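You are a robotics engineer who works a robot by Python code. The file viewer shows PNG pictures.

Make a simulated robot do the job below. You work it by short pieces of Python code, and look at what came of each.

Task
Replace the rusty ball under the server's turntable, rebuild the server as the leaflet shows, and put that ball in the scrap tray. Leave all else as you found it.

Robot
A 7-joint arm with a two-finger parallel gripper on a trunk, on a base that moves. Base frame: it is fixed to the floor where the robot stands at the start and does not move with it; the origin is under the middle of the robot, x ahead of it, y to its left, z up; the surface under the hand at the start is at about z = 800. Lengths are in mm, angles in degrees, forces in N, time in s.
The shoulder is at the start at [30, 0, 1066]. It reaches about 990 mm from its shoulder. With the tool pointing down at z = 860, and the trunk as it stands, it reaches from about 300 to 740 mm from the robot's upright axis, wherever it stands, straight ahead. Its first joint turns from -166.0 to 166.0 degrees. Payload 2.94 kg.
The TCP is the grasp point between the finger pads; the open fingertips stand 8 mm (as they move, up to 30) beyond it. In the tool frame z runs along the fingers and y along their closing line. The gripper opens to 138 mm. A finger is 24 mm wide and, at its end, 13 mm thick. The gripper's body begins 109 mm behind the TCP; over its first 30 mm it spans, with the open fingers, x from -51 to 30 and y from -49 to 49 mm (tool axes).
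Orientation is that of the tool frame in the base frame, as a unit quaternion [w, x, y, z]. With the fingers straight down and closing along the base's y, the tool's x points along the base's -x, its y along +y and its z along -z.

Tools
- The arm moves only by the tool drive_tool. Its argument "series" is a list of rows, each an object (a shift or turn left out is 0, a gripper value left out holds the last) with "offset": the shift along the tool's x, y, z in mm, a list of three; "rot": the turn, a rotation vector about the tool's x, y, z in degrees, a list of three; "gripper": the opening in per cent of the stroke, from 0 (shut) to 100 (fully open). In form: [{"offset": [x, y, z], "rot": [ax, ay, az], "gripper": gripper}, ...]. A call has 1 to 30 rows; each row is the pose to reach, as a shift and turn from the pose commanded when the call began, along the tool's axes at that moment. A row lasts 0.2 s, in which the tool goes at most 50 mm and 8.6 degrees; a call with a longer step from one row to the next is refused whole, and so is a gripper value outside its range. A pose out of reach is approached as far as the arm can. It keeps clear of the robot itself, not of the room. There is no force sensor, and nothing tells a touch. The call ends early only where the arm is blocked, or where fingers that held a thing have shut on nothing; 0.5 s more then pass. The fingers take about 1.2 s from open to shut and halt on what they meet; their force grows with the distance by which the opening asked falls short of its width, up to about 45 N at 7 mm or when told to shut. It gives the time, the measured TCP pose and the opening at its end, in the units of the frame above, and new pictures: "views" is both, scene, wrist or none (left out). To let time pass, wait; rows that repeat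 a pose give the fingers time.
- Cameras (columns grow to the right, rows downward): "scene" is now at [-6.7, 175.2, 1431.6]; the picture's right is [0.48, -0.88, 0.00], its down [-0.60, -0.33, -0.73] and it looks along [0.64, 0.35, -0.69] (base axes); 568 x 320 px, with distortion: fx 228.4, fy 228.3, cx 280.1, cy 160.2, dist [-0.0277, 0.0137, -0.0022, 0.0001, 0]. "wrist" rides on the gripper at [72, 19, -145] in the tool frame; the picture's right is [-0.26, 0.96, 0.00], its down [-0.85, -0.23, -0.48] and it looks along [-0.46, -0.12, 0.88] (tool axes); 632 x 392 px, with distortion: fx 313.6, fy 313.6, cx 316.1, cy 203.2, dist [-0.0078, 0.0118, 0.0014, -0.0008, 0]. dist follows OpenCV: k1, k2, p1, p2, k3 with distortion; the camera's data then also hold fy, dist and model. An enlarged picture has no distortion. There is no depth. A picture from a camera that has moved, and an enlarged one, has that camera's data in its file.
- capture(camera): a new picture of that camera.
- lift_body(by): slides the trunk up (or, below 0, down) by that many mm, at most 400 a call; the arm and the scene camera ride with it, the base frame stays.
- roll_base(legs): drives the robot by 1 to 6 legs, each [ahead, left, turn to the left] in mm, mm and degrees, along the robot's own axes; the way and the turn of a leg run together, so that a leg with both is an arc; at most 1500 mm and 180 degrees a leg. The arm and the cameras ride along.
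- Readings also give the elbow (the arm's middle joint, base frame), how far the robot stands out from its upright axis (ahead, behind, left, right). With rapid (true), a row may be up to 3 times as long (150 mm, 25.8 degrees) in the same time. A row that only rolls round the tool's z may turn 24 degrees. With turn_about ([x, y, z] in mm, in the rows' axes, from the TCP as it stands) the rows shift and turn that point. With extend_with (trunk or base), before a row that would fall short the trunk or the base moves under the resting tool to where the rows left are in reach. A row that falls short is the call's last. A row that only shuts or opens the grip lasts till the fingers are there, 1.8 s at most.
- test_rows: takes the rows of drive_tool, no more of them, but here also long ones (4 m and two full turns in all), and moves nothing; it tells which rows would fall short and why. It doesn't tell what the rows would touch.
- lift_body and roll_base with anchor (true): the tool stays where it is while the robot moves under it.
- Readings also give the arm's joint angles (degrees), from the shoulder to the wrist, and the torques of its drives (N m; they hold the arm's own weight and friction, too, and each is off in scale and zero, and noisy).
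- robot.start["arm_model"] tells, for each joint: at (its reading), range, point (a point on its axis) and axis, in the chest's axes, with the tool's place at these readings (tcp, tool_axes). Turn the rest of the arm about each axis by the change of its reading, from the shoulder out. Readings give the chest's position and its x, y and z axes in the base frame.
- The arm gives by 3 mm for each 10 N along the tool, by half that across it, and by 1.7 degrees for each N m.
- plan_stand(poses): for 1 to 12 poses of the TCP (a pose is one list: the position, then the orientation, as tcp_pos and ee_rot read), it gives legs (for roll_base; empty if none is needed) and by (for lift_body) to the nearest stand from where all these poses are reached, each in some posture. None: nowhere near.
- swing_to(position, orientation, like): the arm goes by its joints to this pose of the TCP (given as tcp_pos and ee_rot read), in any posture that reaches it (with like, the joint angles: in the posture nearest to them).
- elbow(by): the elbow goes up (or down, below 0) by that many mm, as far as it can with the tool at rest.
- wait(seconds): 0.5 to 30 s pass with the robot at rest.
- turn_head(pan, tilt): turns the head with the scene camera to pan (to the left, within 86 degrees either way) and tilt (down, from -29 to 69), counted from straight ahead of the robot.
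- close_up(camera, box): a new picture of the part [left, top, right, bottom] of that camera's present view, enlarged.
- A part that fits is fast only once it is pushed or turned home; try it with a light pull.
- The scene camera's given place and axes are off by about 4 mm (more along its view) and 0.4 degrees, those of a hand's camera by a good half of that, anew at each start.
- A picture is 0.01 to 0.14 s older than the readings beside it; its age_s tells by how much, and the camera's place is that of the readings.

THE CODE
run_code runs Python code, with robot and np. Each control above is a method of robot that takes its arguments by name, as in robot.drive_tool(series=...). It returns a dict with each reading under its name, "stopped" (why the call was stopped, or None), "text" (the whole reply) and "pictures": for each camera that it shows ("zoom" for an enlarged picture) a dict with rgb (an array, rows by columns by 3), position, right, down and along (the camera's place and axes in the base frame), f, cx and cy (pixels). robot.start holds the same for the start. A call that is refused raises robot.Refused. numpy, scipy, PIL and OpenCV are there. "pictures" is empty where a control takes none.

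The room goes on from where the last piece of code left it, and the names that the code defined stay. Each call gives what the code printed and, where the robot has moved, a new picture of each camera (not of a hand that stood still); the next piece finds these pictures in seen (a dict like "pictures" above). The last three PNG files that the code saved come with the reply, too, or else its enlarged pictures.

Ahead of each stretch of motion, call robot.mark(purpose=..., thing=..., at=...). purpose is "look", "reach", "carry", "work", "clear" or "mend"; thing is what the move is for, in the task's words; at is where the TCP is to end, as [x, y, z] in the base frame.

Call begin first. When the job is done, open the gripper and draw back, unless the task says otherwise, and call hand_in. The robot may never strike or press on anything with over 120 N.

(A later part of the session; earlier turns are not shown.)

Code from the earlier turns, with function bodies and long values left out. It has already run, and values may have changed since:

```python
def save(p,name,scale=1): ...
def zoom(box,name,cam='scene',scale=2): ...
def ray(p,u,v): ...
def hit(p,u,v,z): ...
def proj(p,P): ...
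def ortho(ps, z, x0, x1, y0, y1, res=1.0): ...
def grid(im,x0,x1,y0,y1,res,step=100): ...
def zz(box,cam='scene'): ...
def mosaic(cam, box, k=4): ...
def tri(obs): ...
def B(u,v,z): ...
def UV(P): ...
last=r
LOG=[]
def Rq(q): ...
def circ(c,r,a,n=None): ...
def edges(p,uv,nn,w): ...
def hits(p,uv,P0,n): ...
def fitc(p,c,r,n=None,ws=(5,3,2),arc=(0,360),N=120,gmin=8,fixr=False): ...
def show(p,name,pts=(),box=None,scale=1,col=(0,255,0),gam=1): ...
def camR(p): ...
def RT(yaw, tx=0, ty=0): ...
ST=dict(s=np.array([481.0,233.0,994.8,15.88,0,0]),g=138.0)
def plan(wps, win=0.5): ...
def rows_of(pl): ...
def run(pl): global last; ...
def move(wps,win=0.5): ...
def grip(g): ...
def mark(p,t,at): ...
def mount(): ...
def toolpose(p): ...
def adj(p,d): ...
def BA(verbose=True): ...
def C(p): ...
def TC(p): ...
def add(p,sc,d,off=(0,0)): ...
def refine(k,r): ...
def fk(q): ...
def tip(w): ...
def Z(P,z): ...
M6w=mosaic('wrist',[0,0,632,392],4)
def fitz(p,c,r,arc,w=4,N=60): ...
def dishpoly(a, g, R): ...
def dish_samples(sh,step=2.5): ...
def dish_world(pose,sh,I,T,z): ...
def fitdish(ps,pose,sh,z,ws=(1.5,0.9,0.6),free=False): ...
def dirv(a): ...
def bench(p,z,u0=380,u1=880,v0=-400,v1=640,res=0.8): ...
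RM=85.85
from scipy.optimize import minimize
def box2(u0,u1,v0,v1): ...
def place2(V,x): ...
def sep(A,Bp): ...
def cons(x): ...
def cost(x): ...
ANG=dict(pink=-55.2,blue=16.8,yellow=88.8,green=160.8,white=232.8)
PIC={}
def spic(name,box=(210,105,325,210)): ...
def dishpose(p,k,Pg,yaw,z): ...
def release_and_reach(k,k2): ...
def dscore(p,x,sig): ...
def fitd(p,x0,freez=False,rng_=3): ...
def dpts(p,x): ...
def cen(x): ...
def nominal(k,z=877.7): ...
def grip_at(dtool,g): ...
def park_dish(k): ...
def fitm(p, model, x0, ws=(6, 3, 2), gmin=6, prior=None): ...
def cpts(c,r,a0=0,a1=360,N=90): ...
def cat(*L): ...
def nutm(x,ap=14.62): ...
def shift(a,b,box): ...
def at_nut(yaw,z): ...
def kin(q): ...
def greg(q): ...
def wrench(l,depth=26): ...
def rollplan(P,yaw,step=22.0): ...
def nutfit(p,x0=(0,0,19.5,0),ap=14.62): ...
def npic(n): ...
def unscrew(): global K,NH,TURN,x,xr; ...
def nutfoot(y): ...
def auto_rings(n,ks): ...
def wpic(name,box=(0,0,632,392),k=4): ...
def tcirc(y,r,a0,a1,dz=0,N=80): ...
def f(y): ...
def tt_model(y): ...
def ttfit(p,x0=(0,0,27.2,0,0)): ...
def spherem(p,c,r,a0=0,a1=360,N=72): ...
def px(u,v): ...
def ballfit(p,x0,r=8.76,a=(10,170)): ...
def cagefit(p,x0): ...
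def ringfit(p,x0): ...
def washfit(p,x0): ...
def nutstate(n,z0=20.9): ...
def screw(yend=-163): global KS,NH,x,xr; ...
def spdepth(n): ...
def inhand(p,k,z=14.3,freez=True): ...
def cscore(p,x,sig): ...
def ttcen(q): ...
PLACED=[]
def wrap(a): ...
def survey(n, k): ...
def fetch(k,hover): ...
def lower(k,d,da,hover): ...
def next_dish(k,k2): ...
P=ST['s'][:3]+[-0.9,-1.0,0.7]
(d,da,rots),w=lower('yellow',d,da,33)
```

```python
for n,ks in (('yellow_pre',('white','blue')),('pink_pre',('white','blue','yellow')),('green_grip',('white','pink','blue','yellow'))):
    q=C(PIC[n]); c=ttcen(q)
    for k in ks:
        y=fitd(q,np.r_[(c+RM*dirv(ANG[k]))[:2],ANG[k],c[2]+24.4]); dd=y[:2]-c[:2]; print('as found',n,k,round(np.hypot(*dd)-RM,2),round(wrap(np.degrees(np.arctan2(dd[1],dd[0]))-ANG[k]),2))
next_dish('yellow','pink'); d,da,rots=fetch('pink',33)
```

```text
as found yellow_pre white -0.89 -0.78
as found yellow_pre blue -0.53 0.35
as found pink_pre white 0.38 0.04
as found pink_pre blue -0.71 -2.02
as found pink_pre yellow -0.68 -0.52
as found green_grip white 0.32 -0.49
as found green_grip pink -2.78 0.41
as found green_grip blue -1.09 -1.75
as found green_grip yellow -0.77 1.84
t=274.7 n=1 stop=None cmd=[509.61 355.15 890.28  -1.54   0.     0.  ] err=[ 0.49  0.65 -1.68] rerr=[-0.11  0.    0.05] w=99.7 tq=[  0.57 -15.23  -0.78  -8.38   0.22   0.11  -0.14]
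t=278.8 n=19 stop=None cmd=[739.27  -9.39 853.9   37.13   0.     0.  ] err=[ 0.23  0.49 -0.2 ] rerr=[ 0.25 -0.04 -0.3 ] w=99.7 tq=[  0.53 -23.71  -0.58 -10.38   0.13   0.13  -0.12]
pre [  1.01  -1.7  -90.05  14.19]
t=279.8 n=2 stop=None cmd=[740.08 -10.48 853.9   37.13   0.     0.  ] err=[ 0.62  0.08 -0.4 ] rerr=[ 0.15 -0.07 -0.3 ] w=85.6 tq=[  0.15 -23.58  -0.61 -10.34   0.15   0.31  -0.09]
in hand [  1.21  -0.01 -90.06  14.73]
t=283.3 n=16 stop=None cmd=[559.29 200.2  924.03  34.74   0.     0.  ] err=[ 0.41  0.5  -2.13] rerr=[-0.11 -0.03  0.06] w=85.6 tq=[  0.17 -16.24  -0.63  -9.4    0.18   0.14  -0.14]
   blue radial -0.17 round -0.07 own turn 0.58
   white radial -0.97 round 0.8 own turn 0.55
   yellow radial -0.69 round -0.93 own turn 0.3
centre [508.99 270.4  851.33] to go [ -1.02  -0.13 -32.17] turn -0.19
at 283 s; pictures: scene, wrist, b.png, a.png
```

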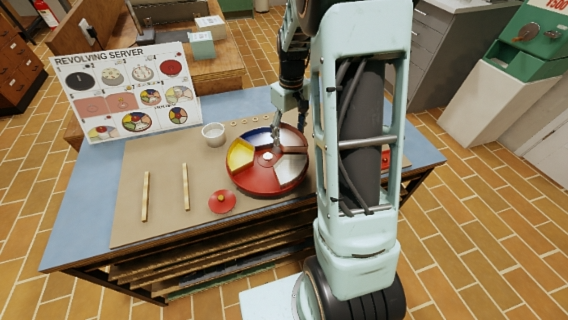

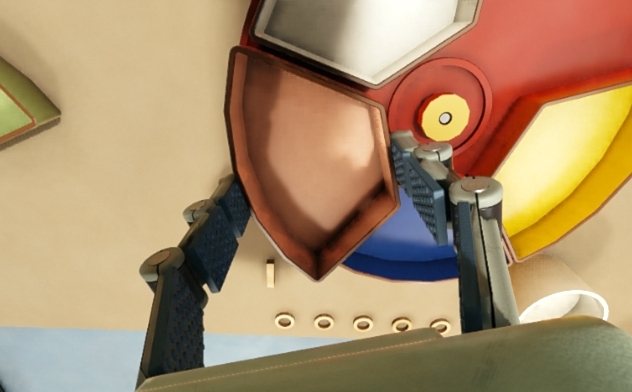

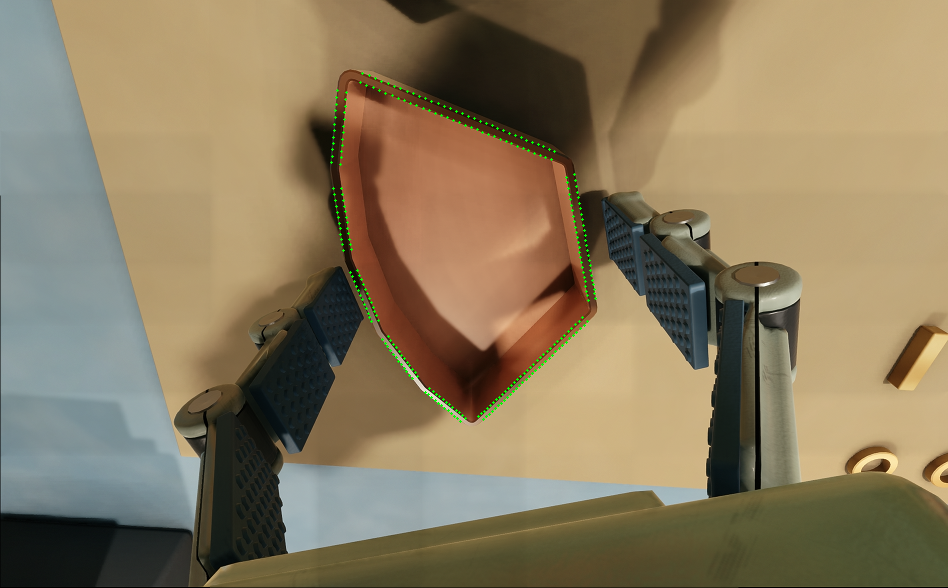

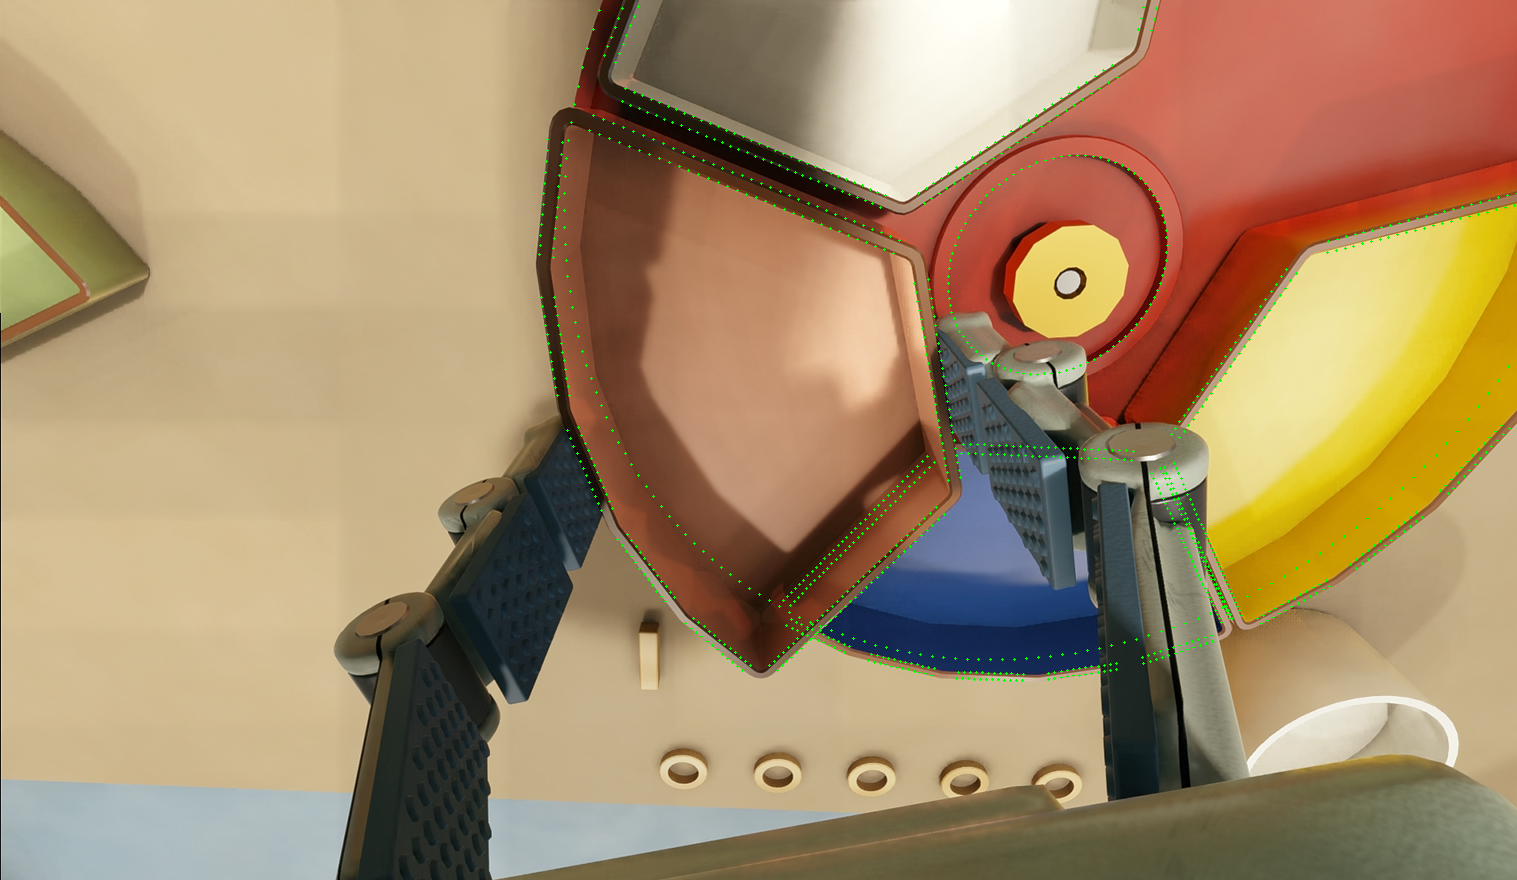

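```python
def lower2(k,d,da):
    assert np.linalg.norm(d[:2])<6 and abs(da)<3
    P0_=ST['s'][:3].copy(); P=P0_+[0.8*d[0],0.8*d[1],d[2]-0.3]; y=ST['s'][3]+da
    mark('carry',k+' dish',P)
    move([(Z(P,P0_[2]-1.5),y,8,None),(Z(P,P0_[2]-10),y,20,None)],0.4); w=wrench(LOG[-1]); print(w); assert w[2]>-1.5
    move([(P+[0,0,8],y,30,None),(P,y,20,None)],0.4); w=wrench(LOG[-1]); print(w)
    return survey(k+'_set',k),w
d=d+0.6*dirv(ANG['pink'])+1.05*dirv(ANG['pink']+90); d[2]+=0.4
(d,da,rots),w=lower2('pink',d,da+0.5)
```

```text
t=284.7 n=6 stop=None cmd=[559.44 200.18 914.03  35.05   0.     0.  ] err=[-1.14  0.22  0.07] rerr=[-0.11 -0.03 -0.24] w=85.6 tq=[ -0.1  -16.39  -0.54  -9.48   0.16   0.17  -0.01]
[ 0.    0.45  1.67 -0.15 -0.06 -0.06]
t=286.4 n=7 stop=None cmd=[559.44 200.18 891.96  35.05   0.     0.  ] err=[-0.54  1.12 -0.06] rerr=[-0.11 -0.03 -0.24] w=85.6 tq=[  0.54 -15.6   -0.61  -9.68   0.13   0.37  -0.14]
[ 0.61 -0.26  1.43  0.08  0.25  0.06]
   blue radial -0.35 round -0.13 own turn 0.17
   white radial -0.92 round 0.77 own turn 0.39
   yellow radial -0.92 round -0.63 own turn -0.15
centre [510.07 270.46 850.86] to go [ 0.01 -0.63 -1.06] turn -0.05
at 286 s; pictures: scene, wrist, a.png
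```

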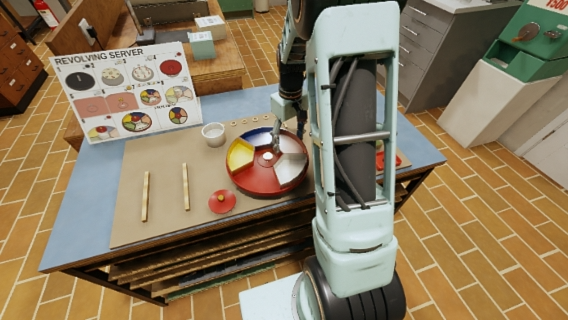

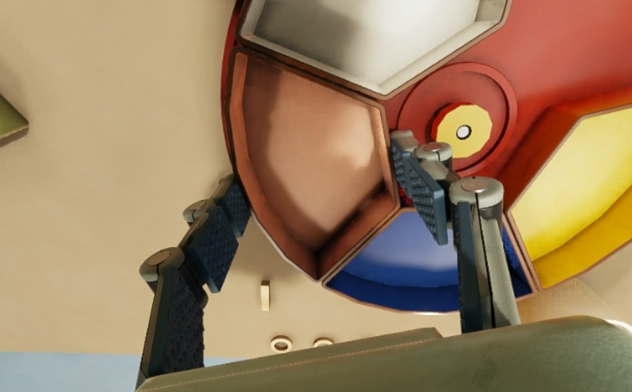

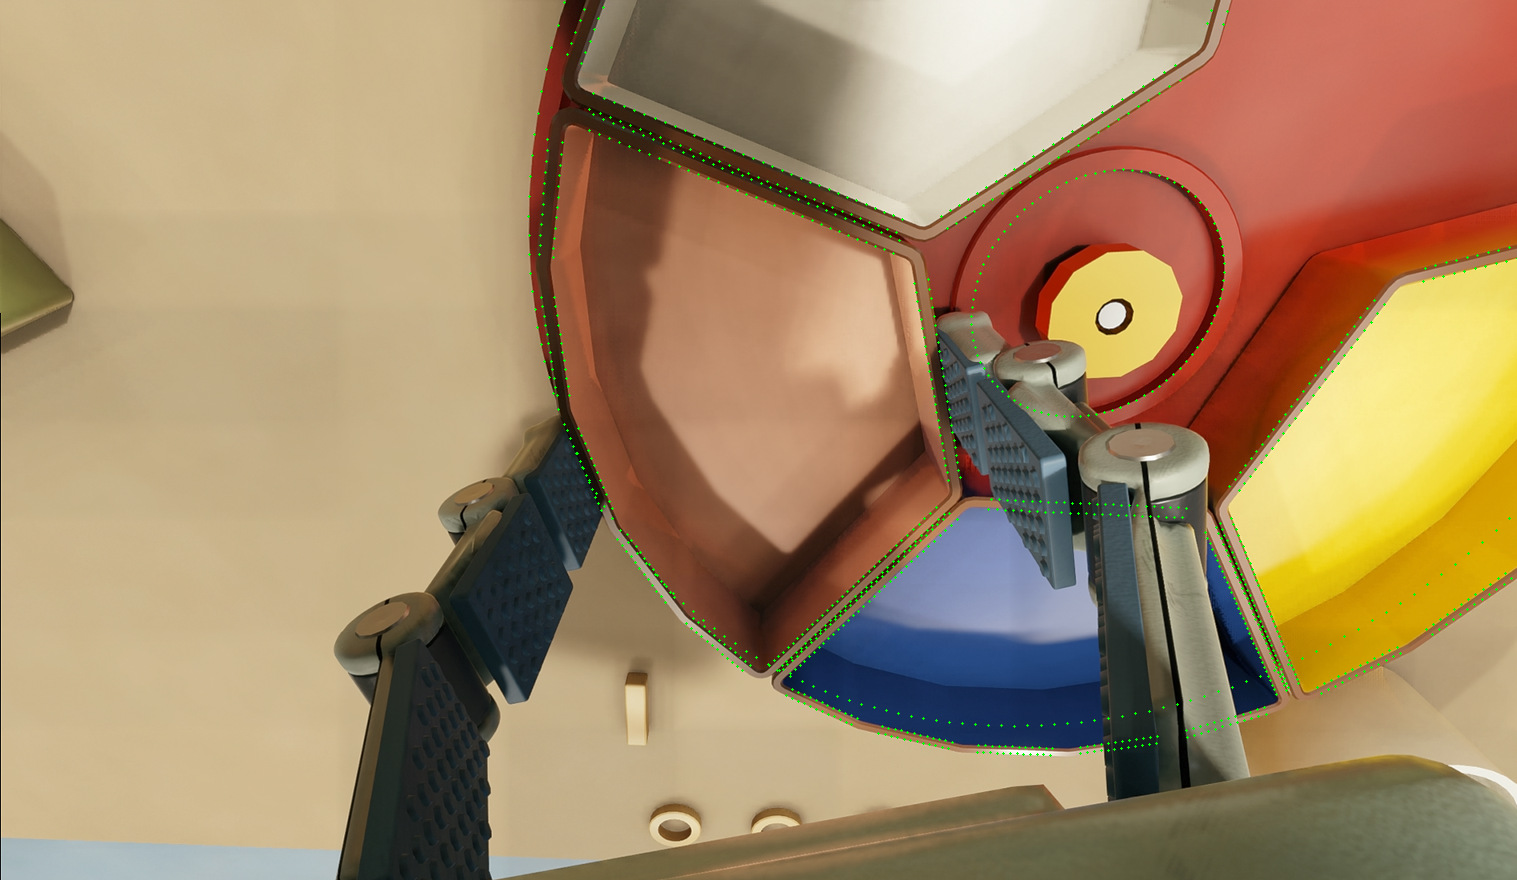

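```python
P=ST['s'][:3]+0.9*dirv(ANG['pink'])+[0,0,-1.0]; mark('carry','pink dish',P)
move([(P,None,10,None)],0.2); print(wrench(LOG[-1])); survey('pink_set2','pink')
next_dish('pink','green'); d,da,rots=fetch('green',33)
```

```text
t=286.9 n=2 stop=None cmd=[559.95 199.44 890.96  35.05   0.     0.  ] err=[-0.75  1.66  0.74] rerr=[ 0.    0.   -0.24] w=85.6 tq=[  0.61 -15.25  -0.42  -9.17   0.18   0.16  -0.11]
[ 0.83 -0.08 -0.36  0.09  0.14  0.03]
   blue radial -0.32 round -0.13 own turn 0.19
   white radial -0.95 round 0.81 own turn 0.44
   yellow radial -0.89 round -0.85 own turn 0.14
centre [509.99 270.51 850.79] to go [-0.37 -0.38 -0.86] turn -0.06
t=287.7 n=1 stop=None cmd=[559.95 199.44 890.96  35.05   0.     0.  ] err=[-0.55  0.86 -0.86] rerr=[ 0.    0.   -0.24] w=99.6 tq=[  0.12 -15.7   -0.66  -8.62   0.08   0.26  -0.03]
t=291.1 n=16 stop=None cmd=[616.42 -71.33 853.9   77.56   0.     0.  ] err=[-1.02  0.23 -0.1 ] rerr=[ 0.25  0.05 -0.31] w=99.6 tq=[ -0.56 -19.41  -0.39  -9.69   0.13   0.12  -0.04]
pre [ 0.21 -1.16 89.59 14.86]
t=292.3 n=2 stop=None cmd=[617.33 -71.53 853.9   77.56   0.     0.  ] err=[ 0.87  0.43 -0.2 ] rerr=[0.25 0.05 0.35] w=85.5 tq=[ -0.26 -19.62  -0.52  -9.72   0.09   0.52  -0.01]
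in hand [ 0.75 -0.01 90.1  14.82]
t=296.5 n=19 stop=None cmd=[428.47 298.95 924.12  70.9    0.     0.  ] err=[ 0.33 -0.55 -1.72] rerr=[ 0.    0.   -0.11] w=85.5 tq=[  0.44 -11.33  -0.21  -9.44   0.12   0.36  -0.1 ]
   blue radial -0.94 round 0.09 own turn 0.31
   white radial -0.95 round 0.42 own turn 0.6
   yellow radial 0.4 round -0.74 own turn 0.13
   pink radial -0.68 round 0.31 own turn 0.12
centre [510.37 269.49 852.62] to go [  0.79   0.16 -31.33] turn 0.18
at 296 s; pictures: scene, wrist, b.png, a.png
```

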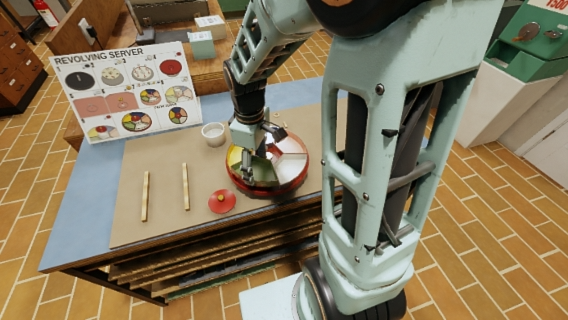

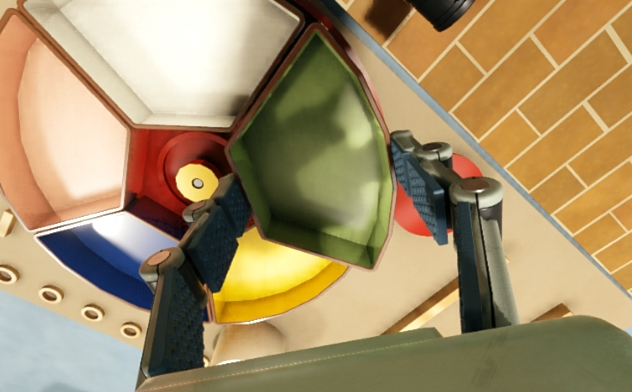

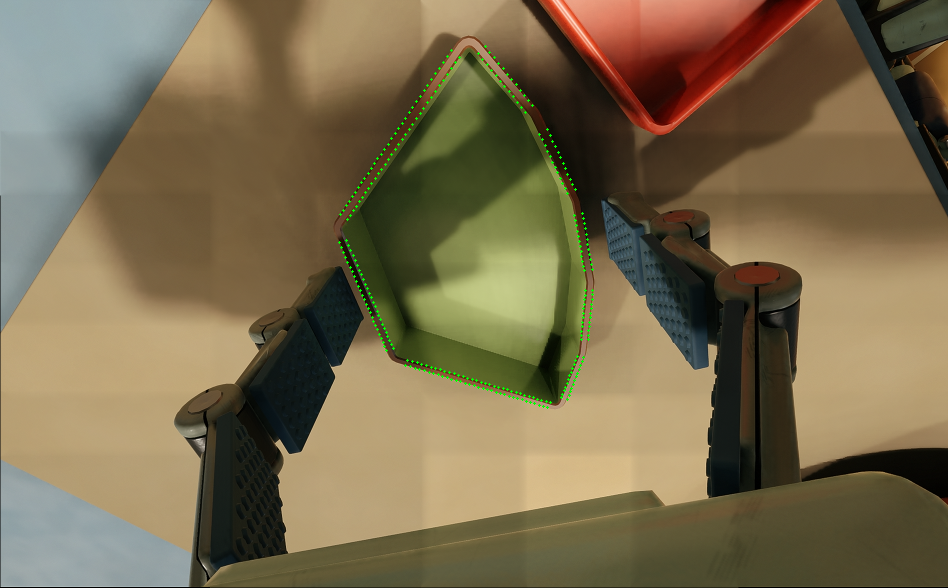

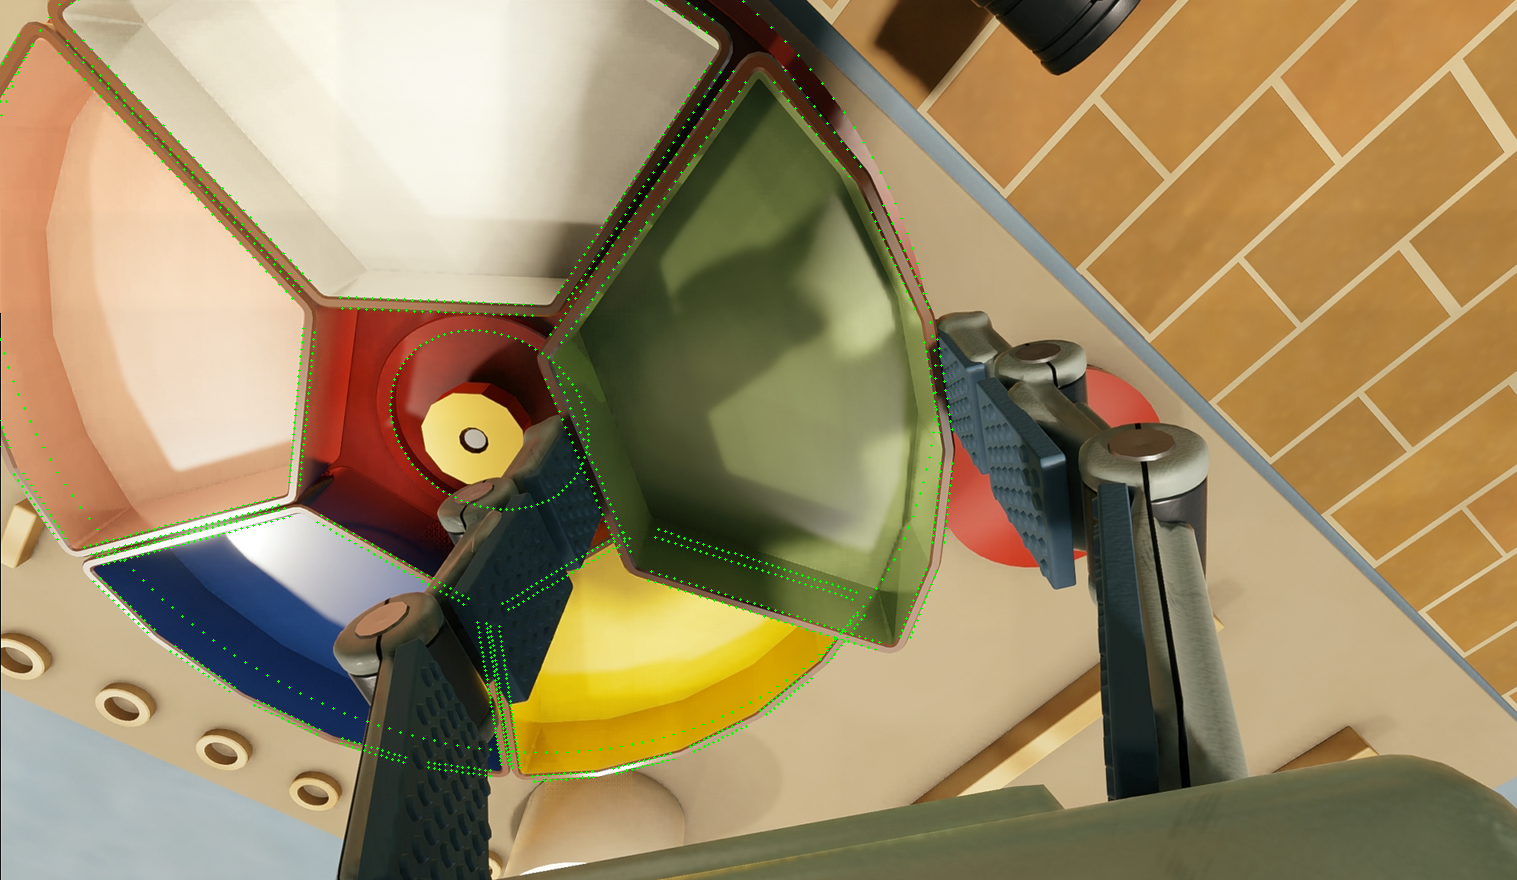

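```python
d=d+0.4*dirv(ANG['green']); d[2]-=0.6
(d,da,rots),w=lower2('green',d,da)
```

```text
t=297.9 n=6 stop=None cmd=[428.8  299.18 914.12  71.08   0.     0.  ] err=[ 0.6  -0.68 -1.02] rerr=[-0.03 -0.16  0.11] w=85.5 tq=[  0.05 -11.38  -0.04  -9.27   0.14   0.27  -0.06]
[ 0.36  0.26  2.11 -0.1   0.09 -0.01]
t=299.6 n=7 stop=None cmd=[428.8  299.18 891.89  71.08   0.     0.  ] err=[ 0.7   0.92 -0.99] rerr=[-0.03 -0.16  0.11] w=85.5 tq=[  0.69 -12.25  -0.11  -8.27   0.2    0.2   -0.11]
[ 0.11 -0.58  1.77  0.23  0.03  0.02]
   blue radial -0.48 round -0.14 own turn -0.1
   white radial -0.9 round 0.35 own turn 0.41
   yellow radial -0.61 round 1.54 own turn 0.94
   pink radial -0.88 round 0.28 own turn 0.01
centre [510.95 269.88 852.2 ] to go [-0.59 -0.82 -0.9 ] turn -0.32
at 300 s; pictures: scene, wrist, a.png
```

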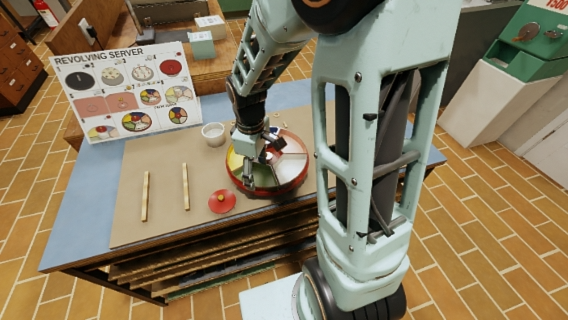

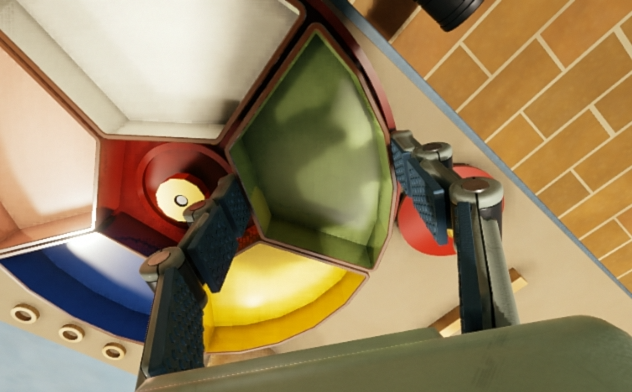

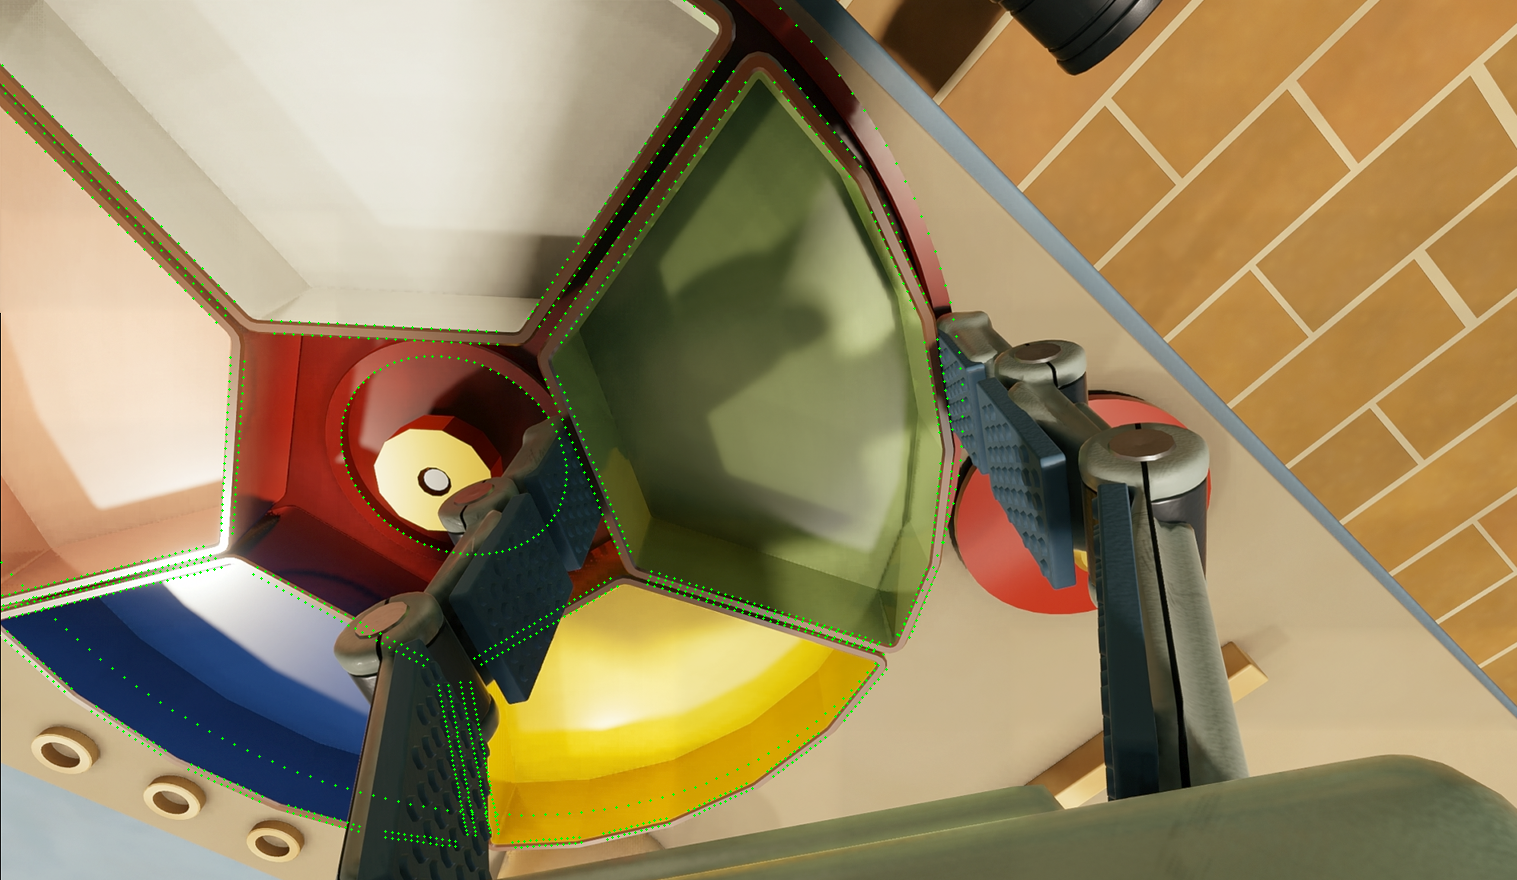

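```python
P=ST['s'][:3]+[-0.6,-0.6,-1.0]; y=ST['s'][3]; mark('carry','green dish',P)
move([(P,None,10,None)],0.2); print(wrench(LOG[-1]))
mark('clear','green dish',Z(P,930)); grip(100); PLACED.append('green')
CG=np.array([637.0,466.2,874.0]); CY=40; mark('reach',"server's cup",CG)
move([(Z(P,912),y,70,None),(Z(P,930),y,120,None),(Z(CG,925),CY,220,None),(Z(CG,892),CY,100,None),(CG,CY,50,None)]); print(wrench(LOG[-1]))
def cupfit(p,x0): return fitm(TC(p),lambda y:cat(cpts(y,40,120,250),cpts(y,36.7,-40,70),cpts(y,36.7,120,250)),x0,ws=(14,8,4,2))
p=wpic('cup_pre'); yc,e=cupfit(p,[0,0,12]); print(yc,e); show(p,'a.png',[proj(TC(p),cpts(yc,r)[0]) for r in (40,36.7)],box=(700,200,1900,1200),scale=0.9)
```

```text
t=300.1 n=2 stop=None cmd=[428.2  298.58 890.89  71.08   0.     0.  ] err=[-1.2  -0.18  1.41] rerr=[ 0.16 -0.03  0.11] w=85.5 tq=[  0.57 -11.54  -0.11  -7.91   0.07   0.39  -0.09]
[-0.18 -0.71  0.89  0.03  0.01  0.01]
t=300.7 n=1 stop=None cmd=[428.2  298.58 890.89  71.08   0.     0.  ] err=[-0.9   0.02  0.01] rerr=[ 0.07 -0.09  0.11] w=99.6 tq=[ -0.34 -11.77  -0.12  -8.29   0.06   0.38   0.01]
t=304.2 n=15 stop=None cmd=[637.  466.2 874.   40.    0.    0. ] err=[-0.2  0.2  1.1] rerr=[0.11 0.04 0.24] w=99.6 tq=[  0.4  -22.73   0.03  -9.93   0.13   0.14  -0.07]
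[ 0.03 -0.19  0.06  0.07 -0.06 -0.01]
[ 0.31 -0.1  11.11] 0.23912110253180052
at 304 s; pictures: scene, wrist, a.png
```

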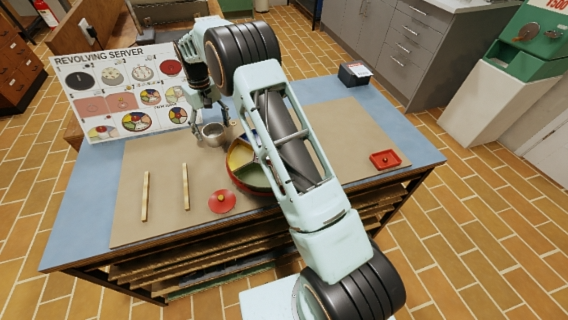

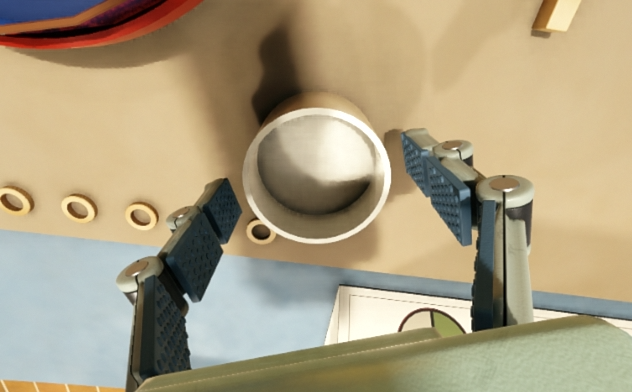

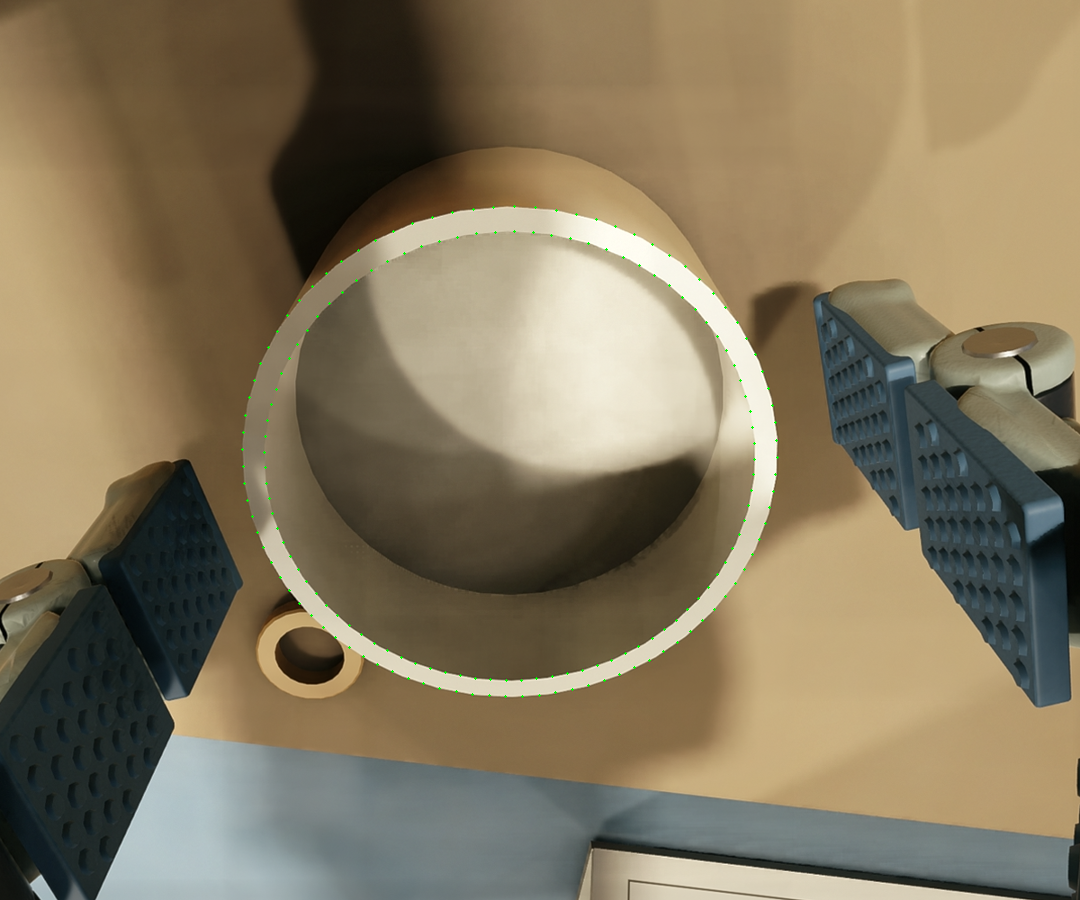

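```python
grip(74); assert 76<last['grip_width']<83
p=wpic('cup_g',(200,60,440,290),4); yc,e=cupfit(p,yc); print(yc,e)
CY2=16; CT=np.array([509.7,269.6,910.8])-RT(CY2).apply([yc[0],yc[1],0]); mark('carry',"server's cup",CT)
move([(Z(CG,895),CY,60,None),(Z(CG,965),CY,130,None),(Z(CT,965),CY2,200,None),(Z(CT,943),CY2,40,None)])
def cupsurvey(n):
    p=wpic(n,k=3); q=C(p); c=ttcen(q); Pt,Rt=toolpose(p); y,e=cupfit(p,yc); X=Pt+Rt.apply(y+[0,0,50]); pts=[proj(q,cpts(c+[0,0,6],135.8,N=200)[0])]; cs=[]
    for j in PLACED:
        y=fitd(q,np.r_[(c+RM*dirv(ANG[j]))[:2],ANG[j],876.5]); pts.append(dpts(q,y)); cs.append(cen(y)); print(j,cen(y),'clearance to cup',round((y[:2]-X[:2])@dirv(y[2])[:2]-42.75-40,2))
    show(p,'a.png',pts,box=(300,0,1700,1100),scale=0.9,gam=0.8); print('centre',c,'dishes',np.mean(cs,0),'cup foot',X); return c,X,np.mean(cs,0)
c,X,cm=cupsurvey('cup_hov')
```

```text
t=305.4 n=1 stop=None cmd=[637.  466.2 874.   40.    0.    0. ] err=[-0.3  0.3  1. ] rerr=[ 0.11  0.04 -0.01] w=79.1 tq=[ -0.09 -22.62  -0.09  -9.94   0.17   0.11  -0.06]
[ 0.24 -0.09 11.09] 0.24909733924303862
t=308.9 n=16 stop=None cmd=[509.91 269.75 943.    16.     0.     0.  ] err=[ 0.99  0.15 -1.3 ] rerr=[ 0.05 -0.34 -0.02] w=79.1 tq=[  0.53 -14.31  -0.35  -9.45   0.15   0.2   -0.13]
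blue [505.82 266.  ] clearance to cup -1.43
white [508.4 272.2] clearance to cup 2.6
yellow [510.21 267.25] clearance to cup -0.88
pink [507.71 272.13] clearance to cup 1.74
green [509.53 269.11] clearance to cup 1.75
centre [512.04 269.27 855.14] dishes [508.33 269.34] cup foot [508.84 271.26 879.79]
at 309 s; pictures: scene, wrist, a.png
```

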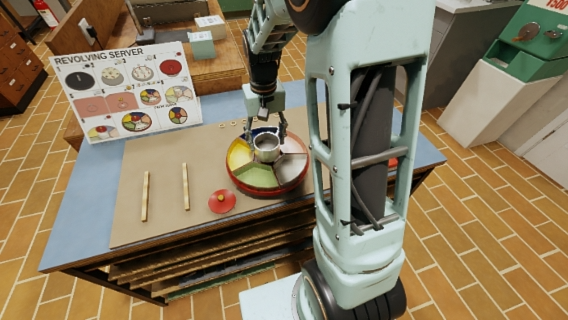

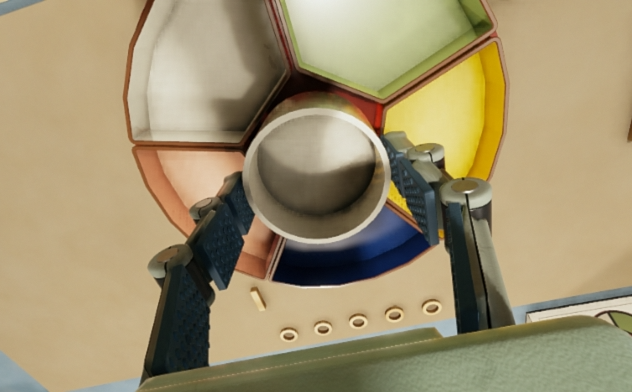

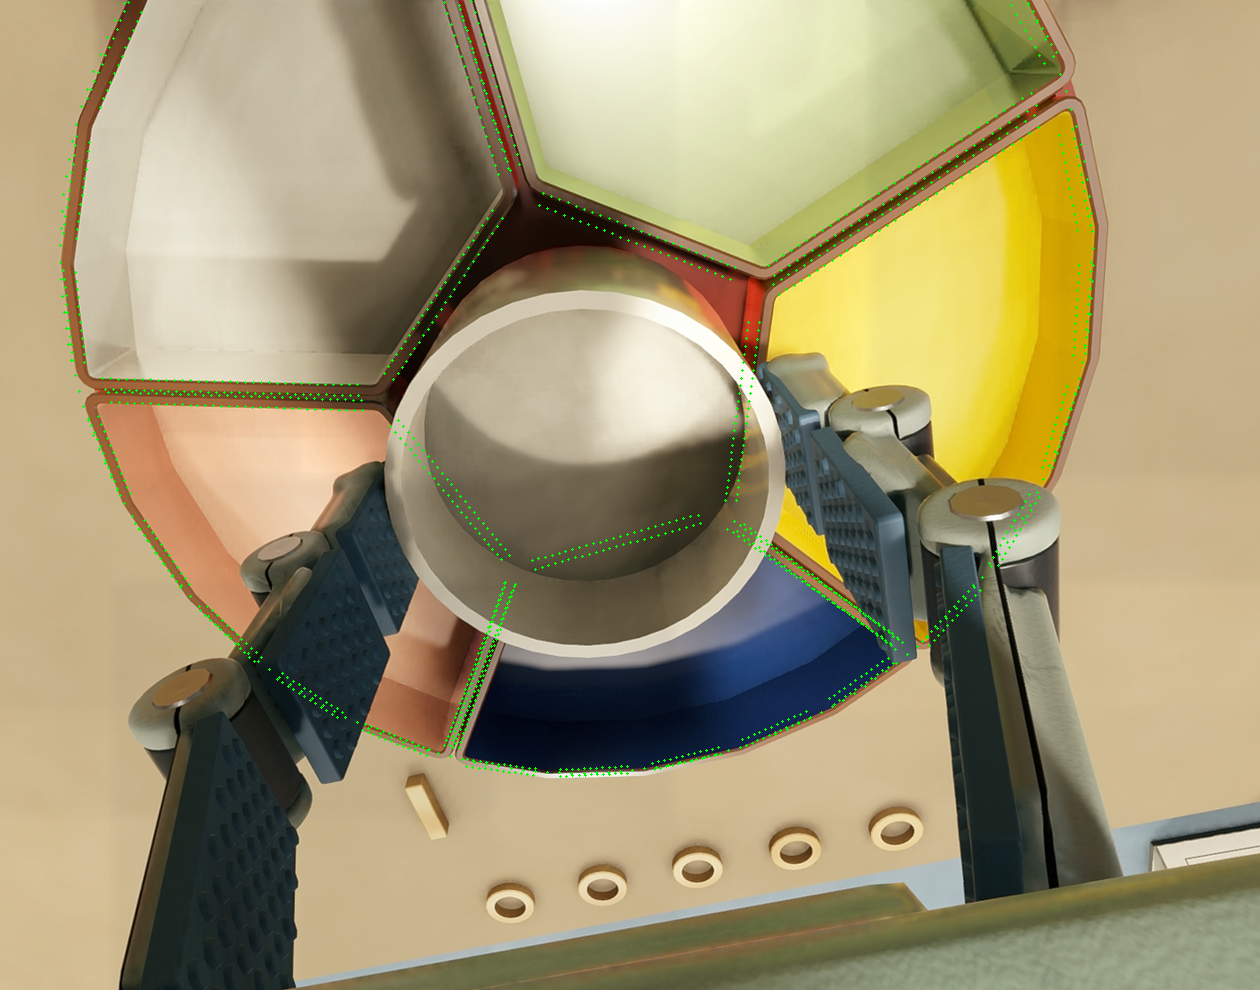

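```python
REL=dict(white=(-1.1,0.5,0.45),pink=(-0.5,0.3,0.05),blue=(0.1,0.2,0.1),yellow=(0.5,-0.4,0.1),green=(0,-0.3,0.3))
def setposes(x): return {j:np.r_[x[:2]+(RM+r)*dirv(ANG[j]+a+x[2])[:2],ANG[j]+b+x[2],x[3]] for j,(r,a,b) in REL.items()}
def setfit(q):
    sc=lambda x,s:-sum(dscore(q,y,s) for y in setposes(np.array(x)).values())
    c=sorted([(sc([509.7+dx,269.6+dy,0,z],1.5),509.7+dx,269.6+dy,0,z) for dx in np.arange(-2,2.1,.5) for dy in np.arange(-2,2.1,.5) for z in (875.5,876.5,877.5)])
    o=[minimize(lambda y:sc(y,1.0),t[1:],method='Nelder-Mead',options=dict(initial_simplex=np.array(t[1:])+np.r_[np.zeros((1,4)),np.eye(4)*.3],xatol=.02,fatol=1e-4)) for t in c[:2]]
    return min(o,key=lambda s:s.fun).x
def cupsurvey(n,new=True):
    p=wpic(n,k=3) if new else PIC[n]; q=C(p); x=setfit(q); Pt,Rt=toolpose(p); y,e=cupfit(p,yc); X=Pt+Rt.apply(y+[0,0,50]); D=setposes(x)
    print({j:round((y[:2]-X[:2])@dirv(y[2])[:2]-42.75-40,2) for j,y in D.items()})
    show(p,'a.png',[dpts(q,y) for y in D.values()],box=(300,0,1700,1100),scale=0.9,gam=0.8); print('set',x,'cup foot',X); return x,X
x,X=cupsurvey('cup_hov',False)
```

```text
{'white': np.float64(2.76), 'pink': np.float64(2.2), 'blue': np.float64(2.19), 'yellow': np.float64(3.37), 'green': np.float64(3.96)}
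set [507.85 271.05   0.32 875.67] cup foot [508.84 271.26 879.79]
at 309 s; pictures: a.png
```

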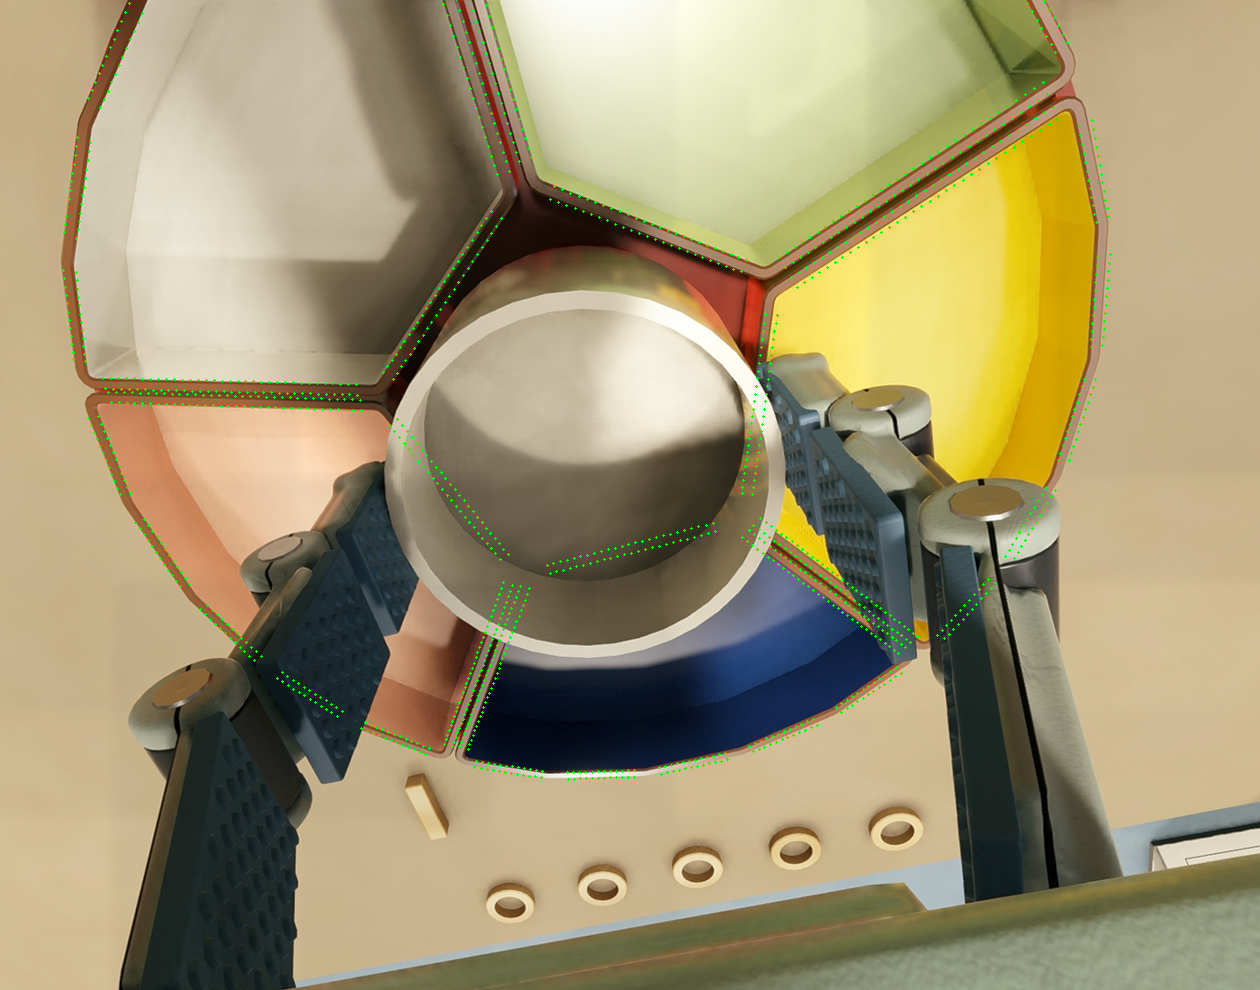

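```python
CT=CT+[-0.7,-0.35,0]; mark('carry',"server's cup",CT)
move([(Z(CT,941.5),None,8,None),(Z(CT,919),None,25,None)],0.4); w=wrench(LOG[-1]); print(w); assert w[2]>-1.5
x,X=cupsurvey('cup_mid'); d=np.r_[x[:2]-X[:2],0]; assert np.linalg.norm(d)<2.5
CT=Z(CT+0.7*d,910.3)
move([(CT,None,14,None)],0.4); print(wrench(LOG[-1]))
x,X=cupsurvey('cup_set'); print('cup top over dish top',X[2]+50-x[3])
y0,e=cupfit(M6w,[-2,0,11]); x0=setfit(C(M6w)); print('as found',(C(M6w)['position'][2]-(y0[2]+143.66))-x0[3],y0)
```

```text
t=310.8 n=8 stop=None cmd=[509.21 269.4  919.    16.     0.     0.  ] err=[ 0.99 -0.2  -0.8 ] rerr=[ 0.03 -0.23  0.1 ] w=79.1 tq=[  0.22 -14.72  -0.48  -9.34   0.16   0.16  -0.14]
[ 0.14 -0.21  1.7   0.1  -0.01  0.06]
{'white': np.float64(1.21), 'pink': np.float64(2.27), 'blue': np.float64(3.79), 'yellow': np.float64(4.29), 'green': np.float64(2.93)}
set [509.13 269.92   0.31 877.14] cup foot [508.73 269.24 857.92]
t=312.1 n=6 stop=None cmd=[509.49 269.88 910.3   16.     0.     0.  ] err=[ 1.21 -1.08  1.1 ] rerr=[ 0.15 -0.21  0.1 ] w=79.1 tq=[  0.05 -13.72  -0.37  -8.23   0.06  -0.14   0.  ]
[ 0.49  0.28 -2.24 -0.15 -0.22 -0.06]
{'white': np.float64(2.72), 'pink': np.float64(2.36), 'blue': np.float64(2.34), 'yellow': np.float64(3.3), 'green': np.float64(3.78)}
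set [508.25 269.     0.17 877.16] cup foot [509.07 269.28 851.42]
cup top over dish top 24.254709329911634
as found 24.270238421535055 [-2.42 -0.86 11.4 ]
at 312 s; pictures: scene, wrist, a.png
```

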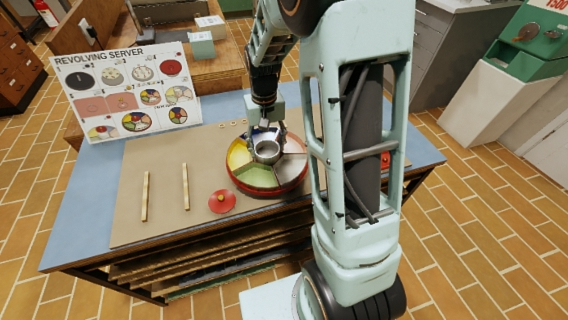

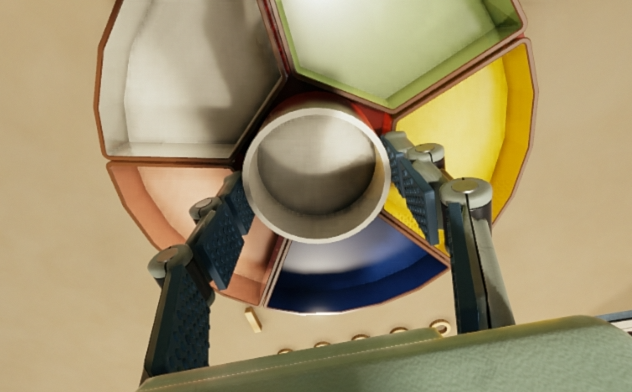

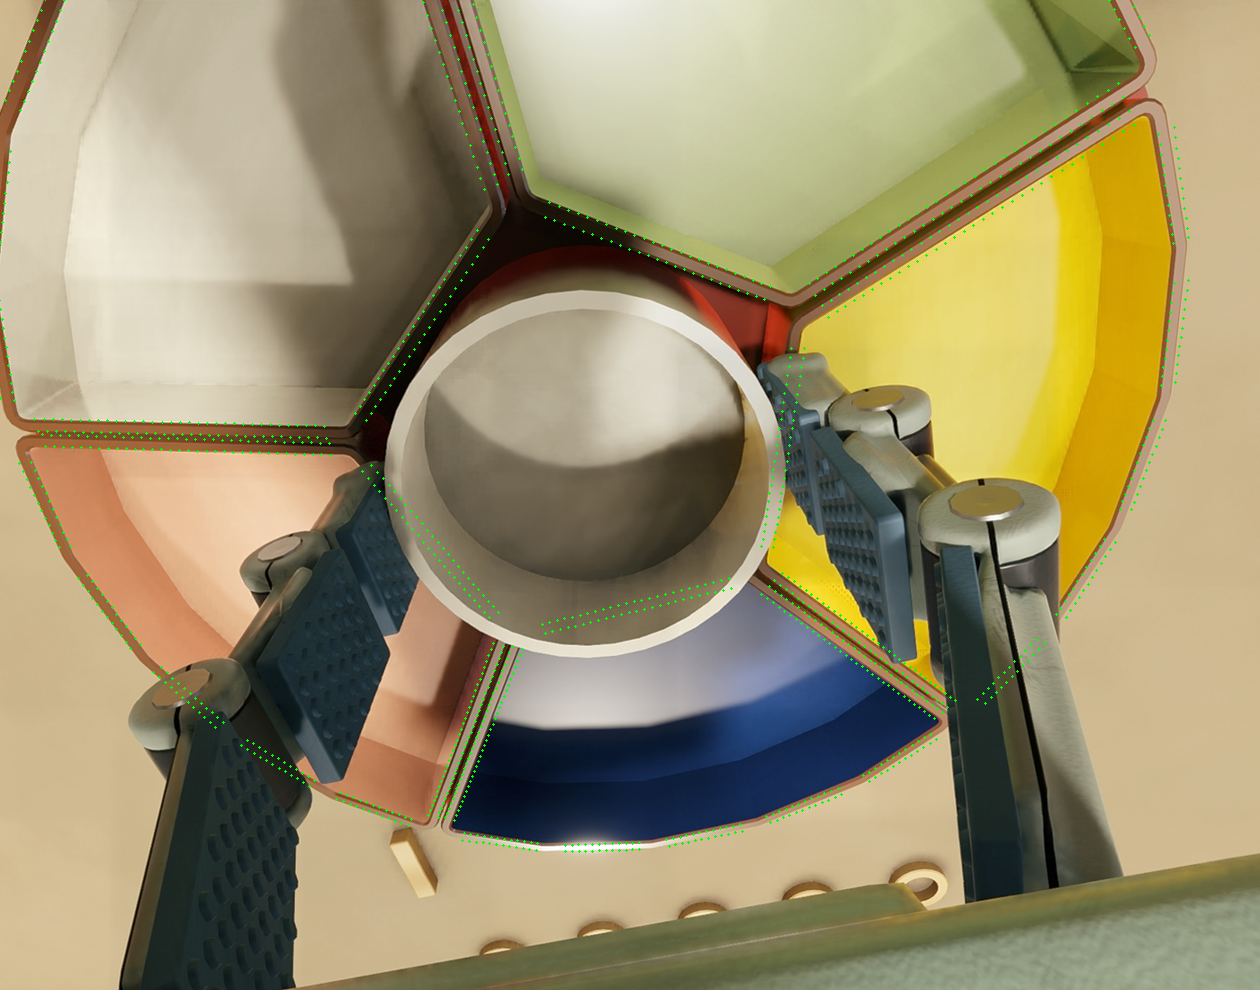

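```python
mark('clear',"server's cup",Z(CT,950)); grip(98)
p=wpic('cup_rel',k=3); print(cupfit(p,yc))
LG=np.array([371.6,405.2,857.5]); mark('reach',"server's lid",LG)
move([(Z(CT,935),None,70,None),(Z(CT,955),None,120,None),(Z(LG,950),None,200,40),(Z(LG,880),None,120,None),(LG,None,50,None)]); print(wrench(LOG[-1]))
def lidfit(p,x0): return fitm(TC(p),lambda y:cat(cpts(y,8.03,N=50),cpts(y+[0,0,21.1],40.85,-35,65),cpts(y+[0,0,21.1],40.85,178,212,30)),x0,ws=(14,8,4,2))
p=wpic('lid_pre',(200,60,440,290),4); yl,e=lidfit(p,[0,0,15.5]); print(yl,e); show(p,'a.png',[proj(TC(p),cpts(yl+[0,0,21.1],40.85)[0])])
```

```text
t=312.9 n=1 stop=None cmd=[509.49 269.88 910.3   16.     0.     0.  ] err=[ 0.11 -2.48  0.2 ] rerr=[ 0.15 -0.21  0.1 ] w=97.4 tq=[ -0.17 -14.17  -0.38  -8.6    0.13   0.21  -0.03]
(array([0.01, 0.63, 9.96]), 0.2382448158942153)
t=316.4 n=16 stop=None cmd=[371.6 405.2 857.5  16.    0.    0. ] err=[-0.1  0.7  0.6] rerr=[ 0.05 -0.34  0.1 ] w=40.2 tq=[  0.29 -12.99  -0.12  -6.95   0.12   0.14  -0.08]
[-0.23 -0.5   0.02  0.12 -0.14  0.01]
[-0.66 -0.66 15.15] 0.27331775602195185
at 316 s; pictures: scene, wrist, a.png
```

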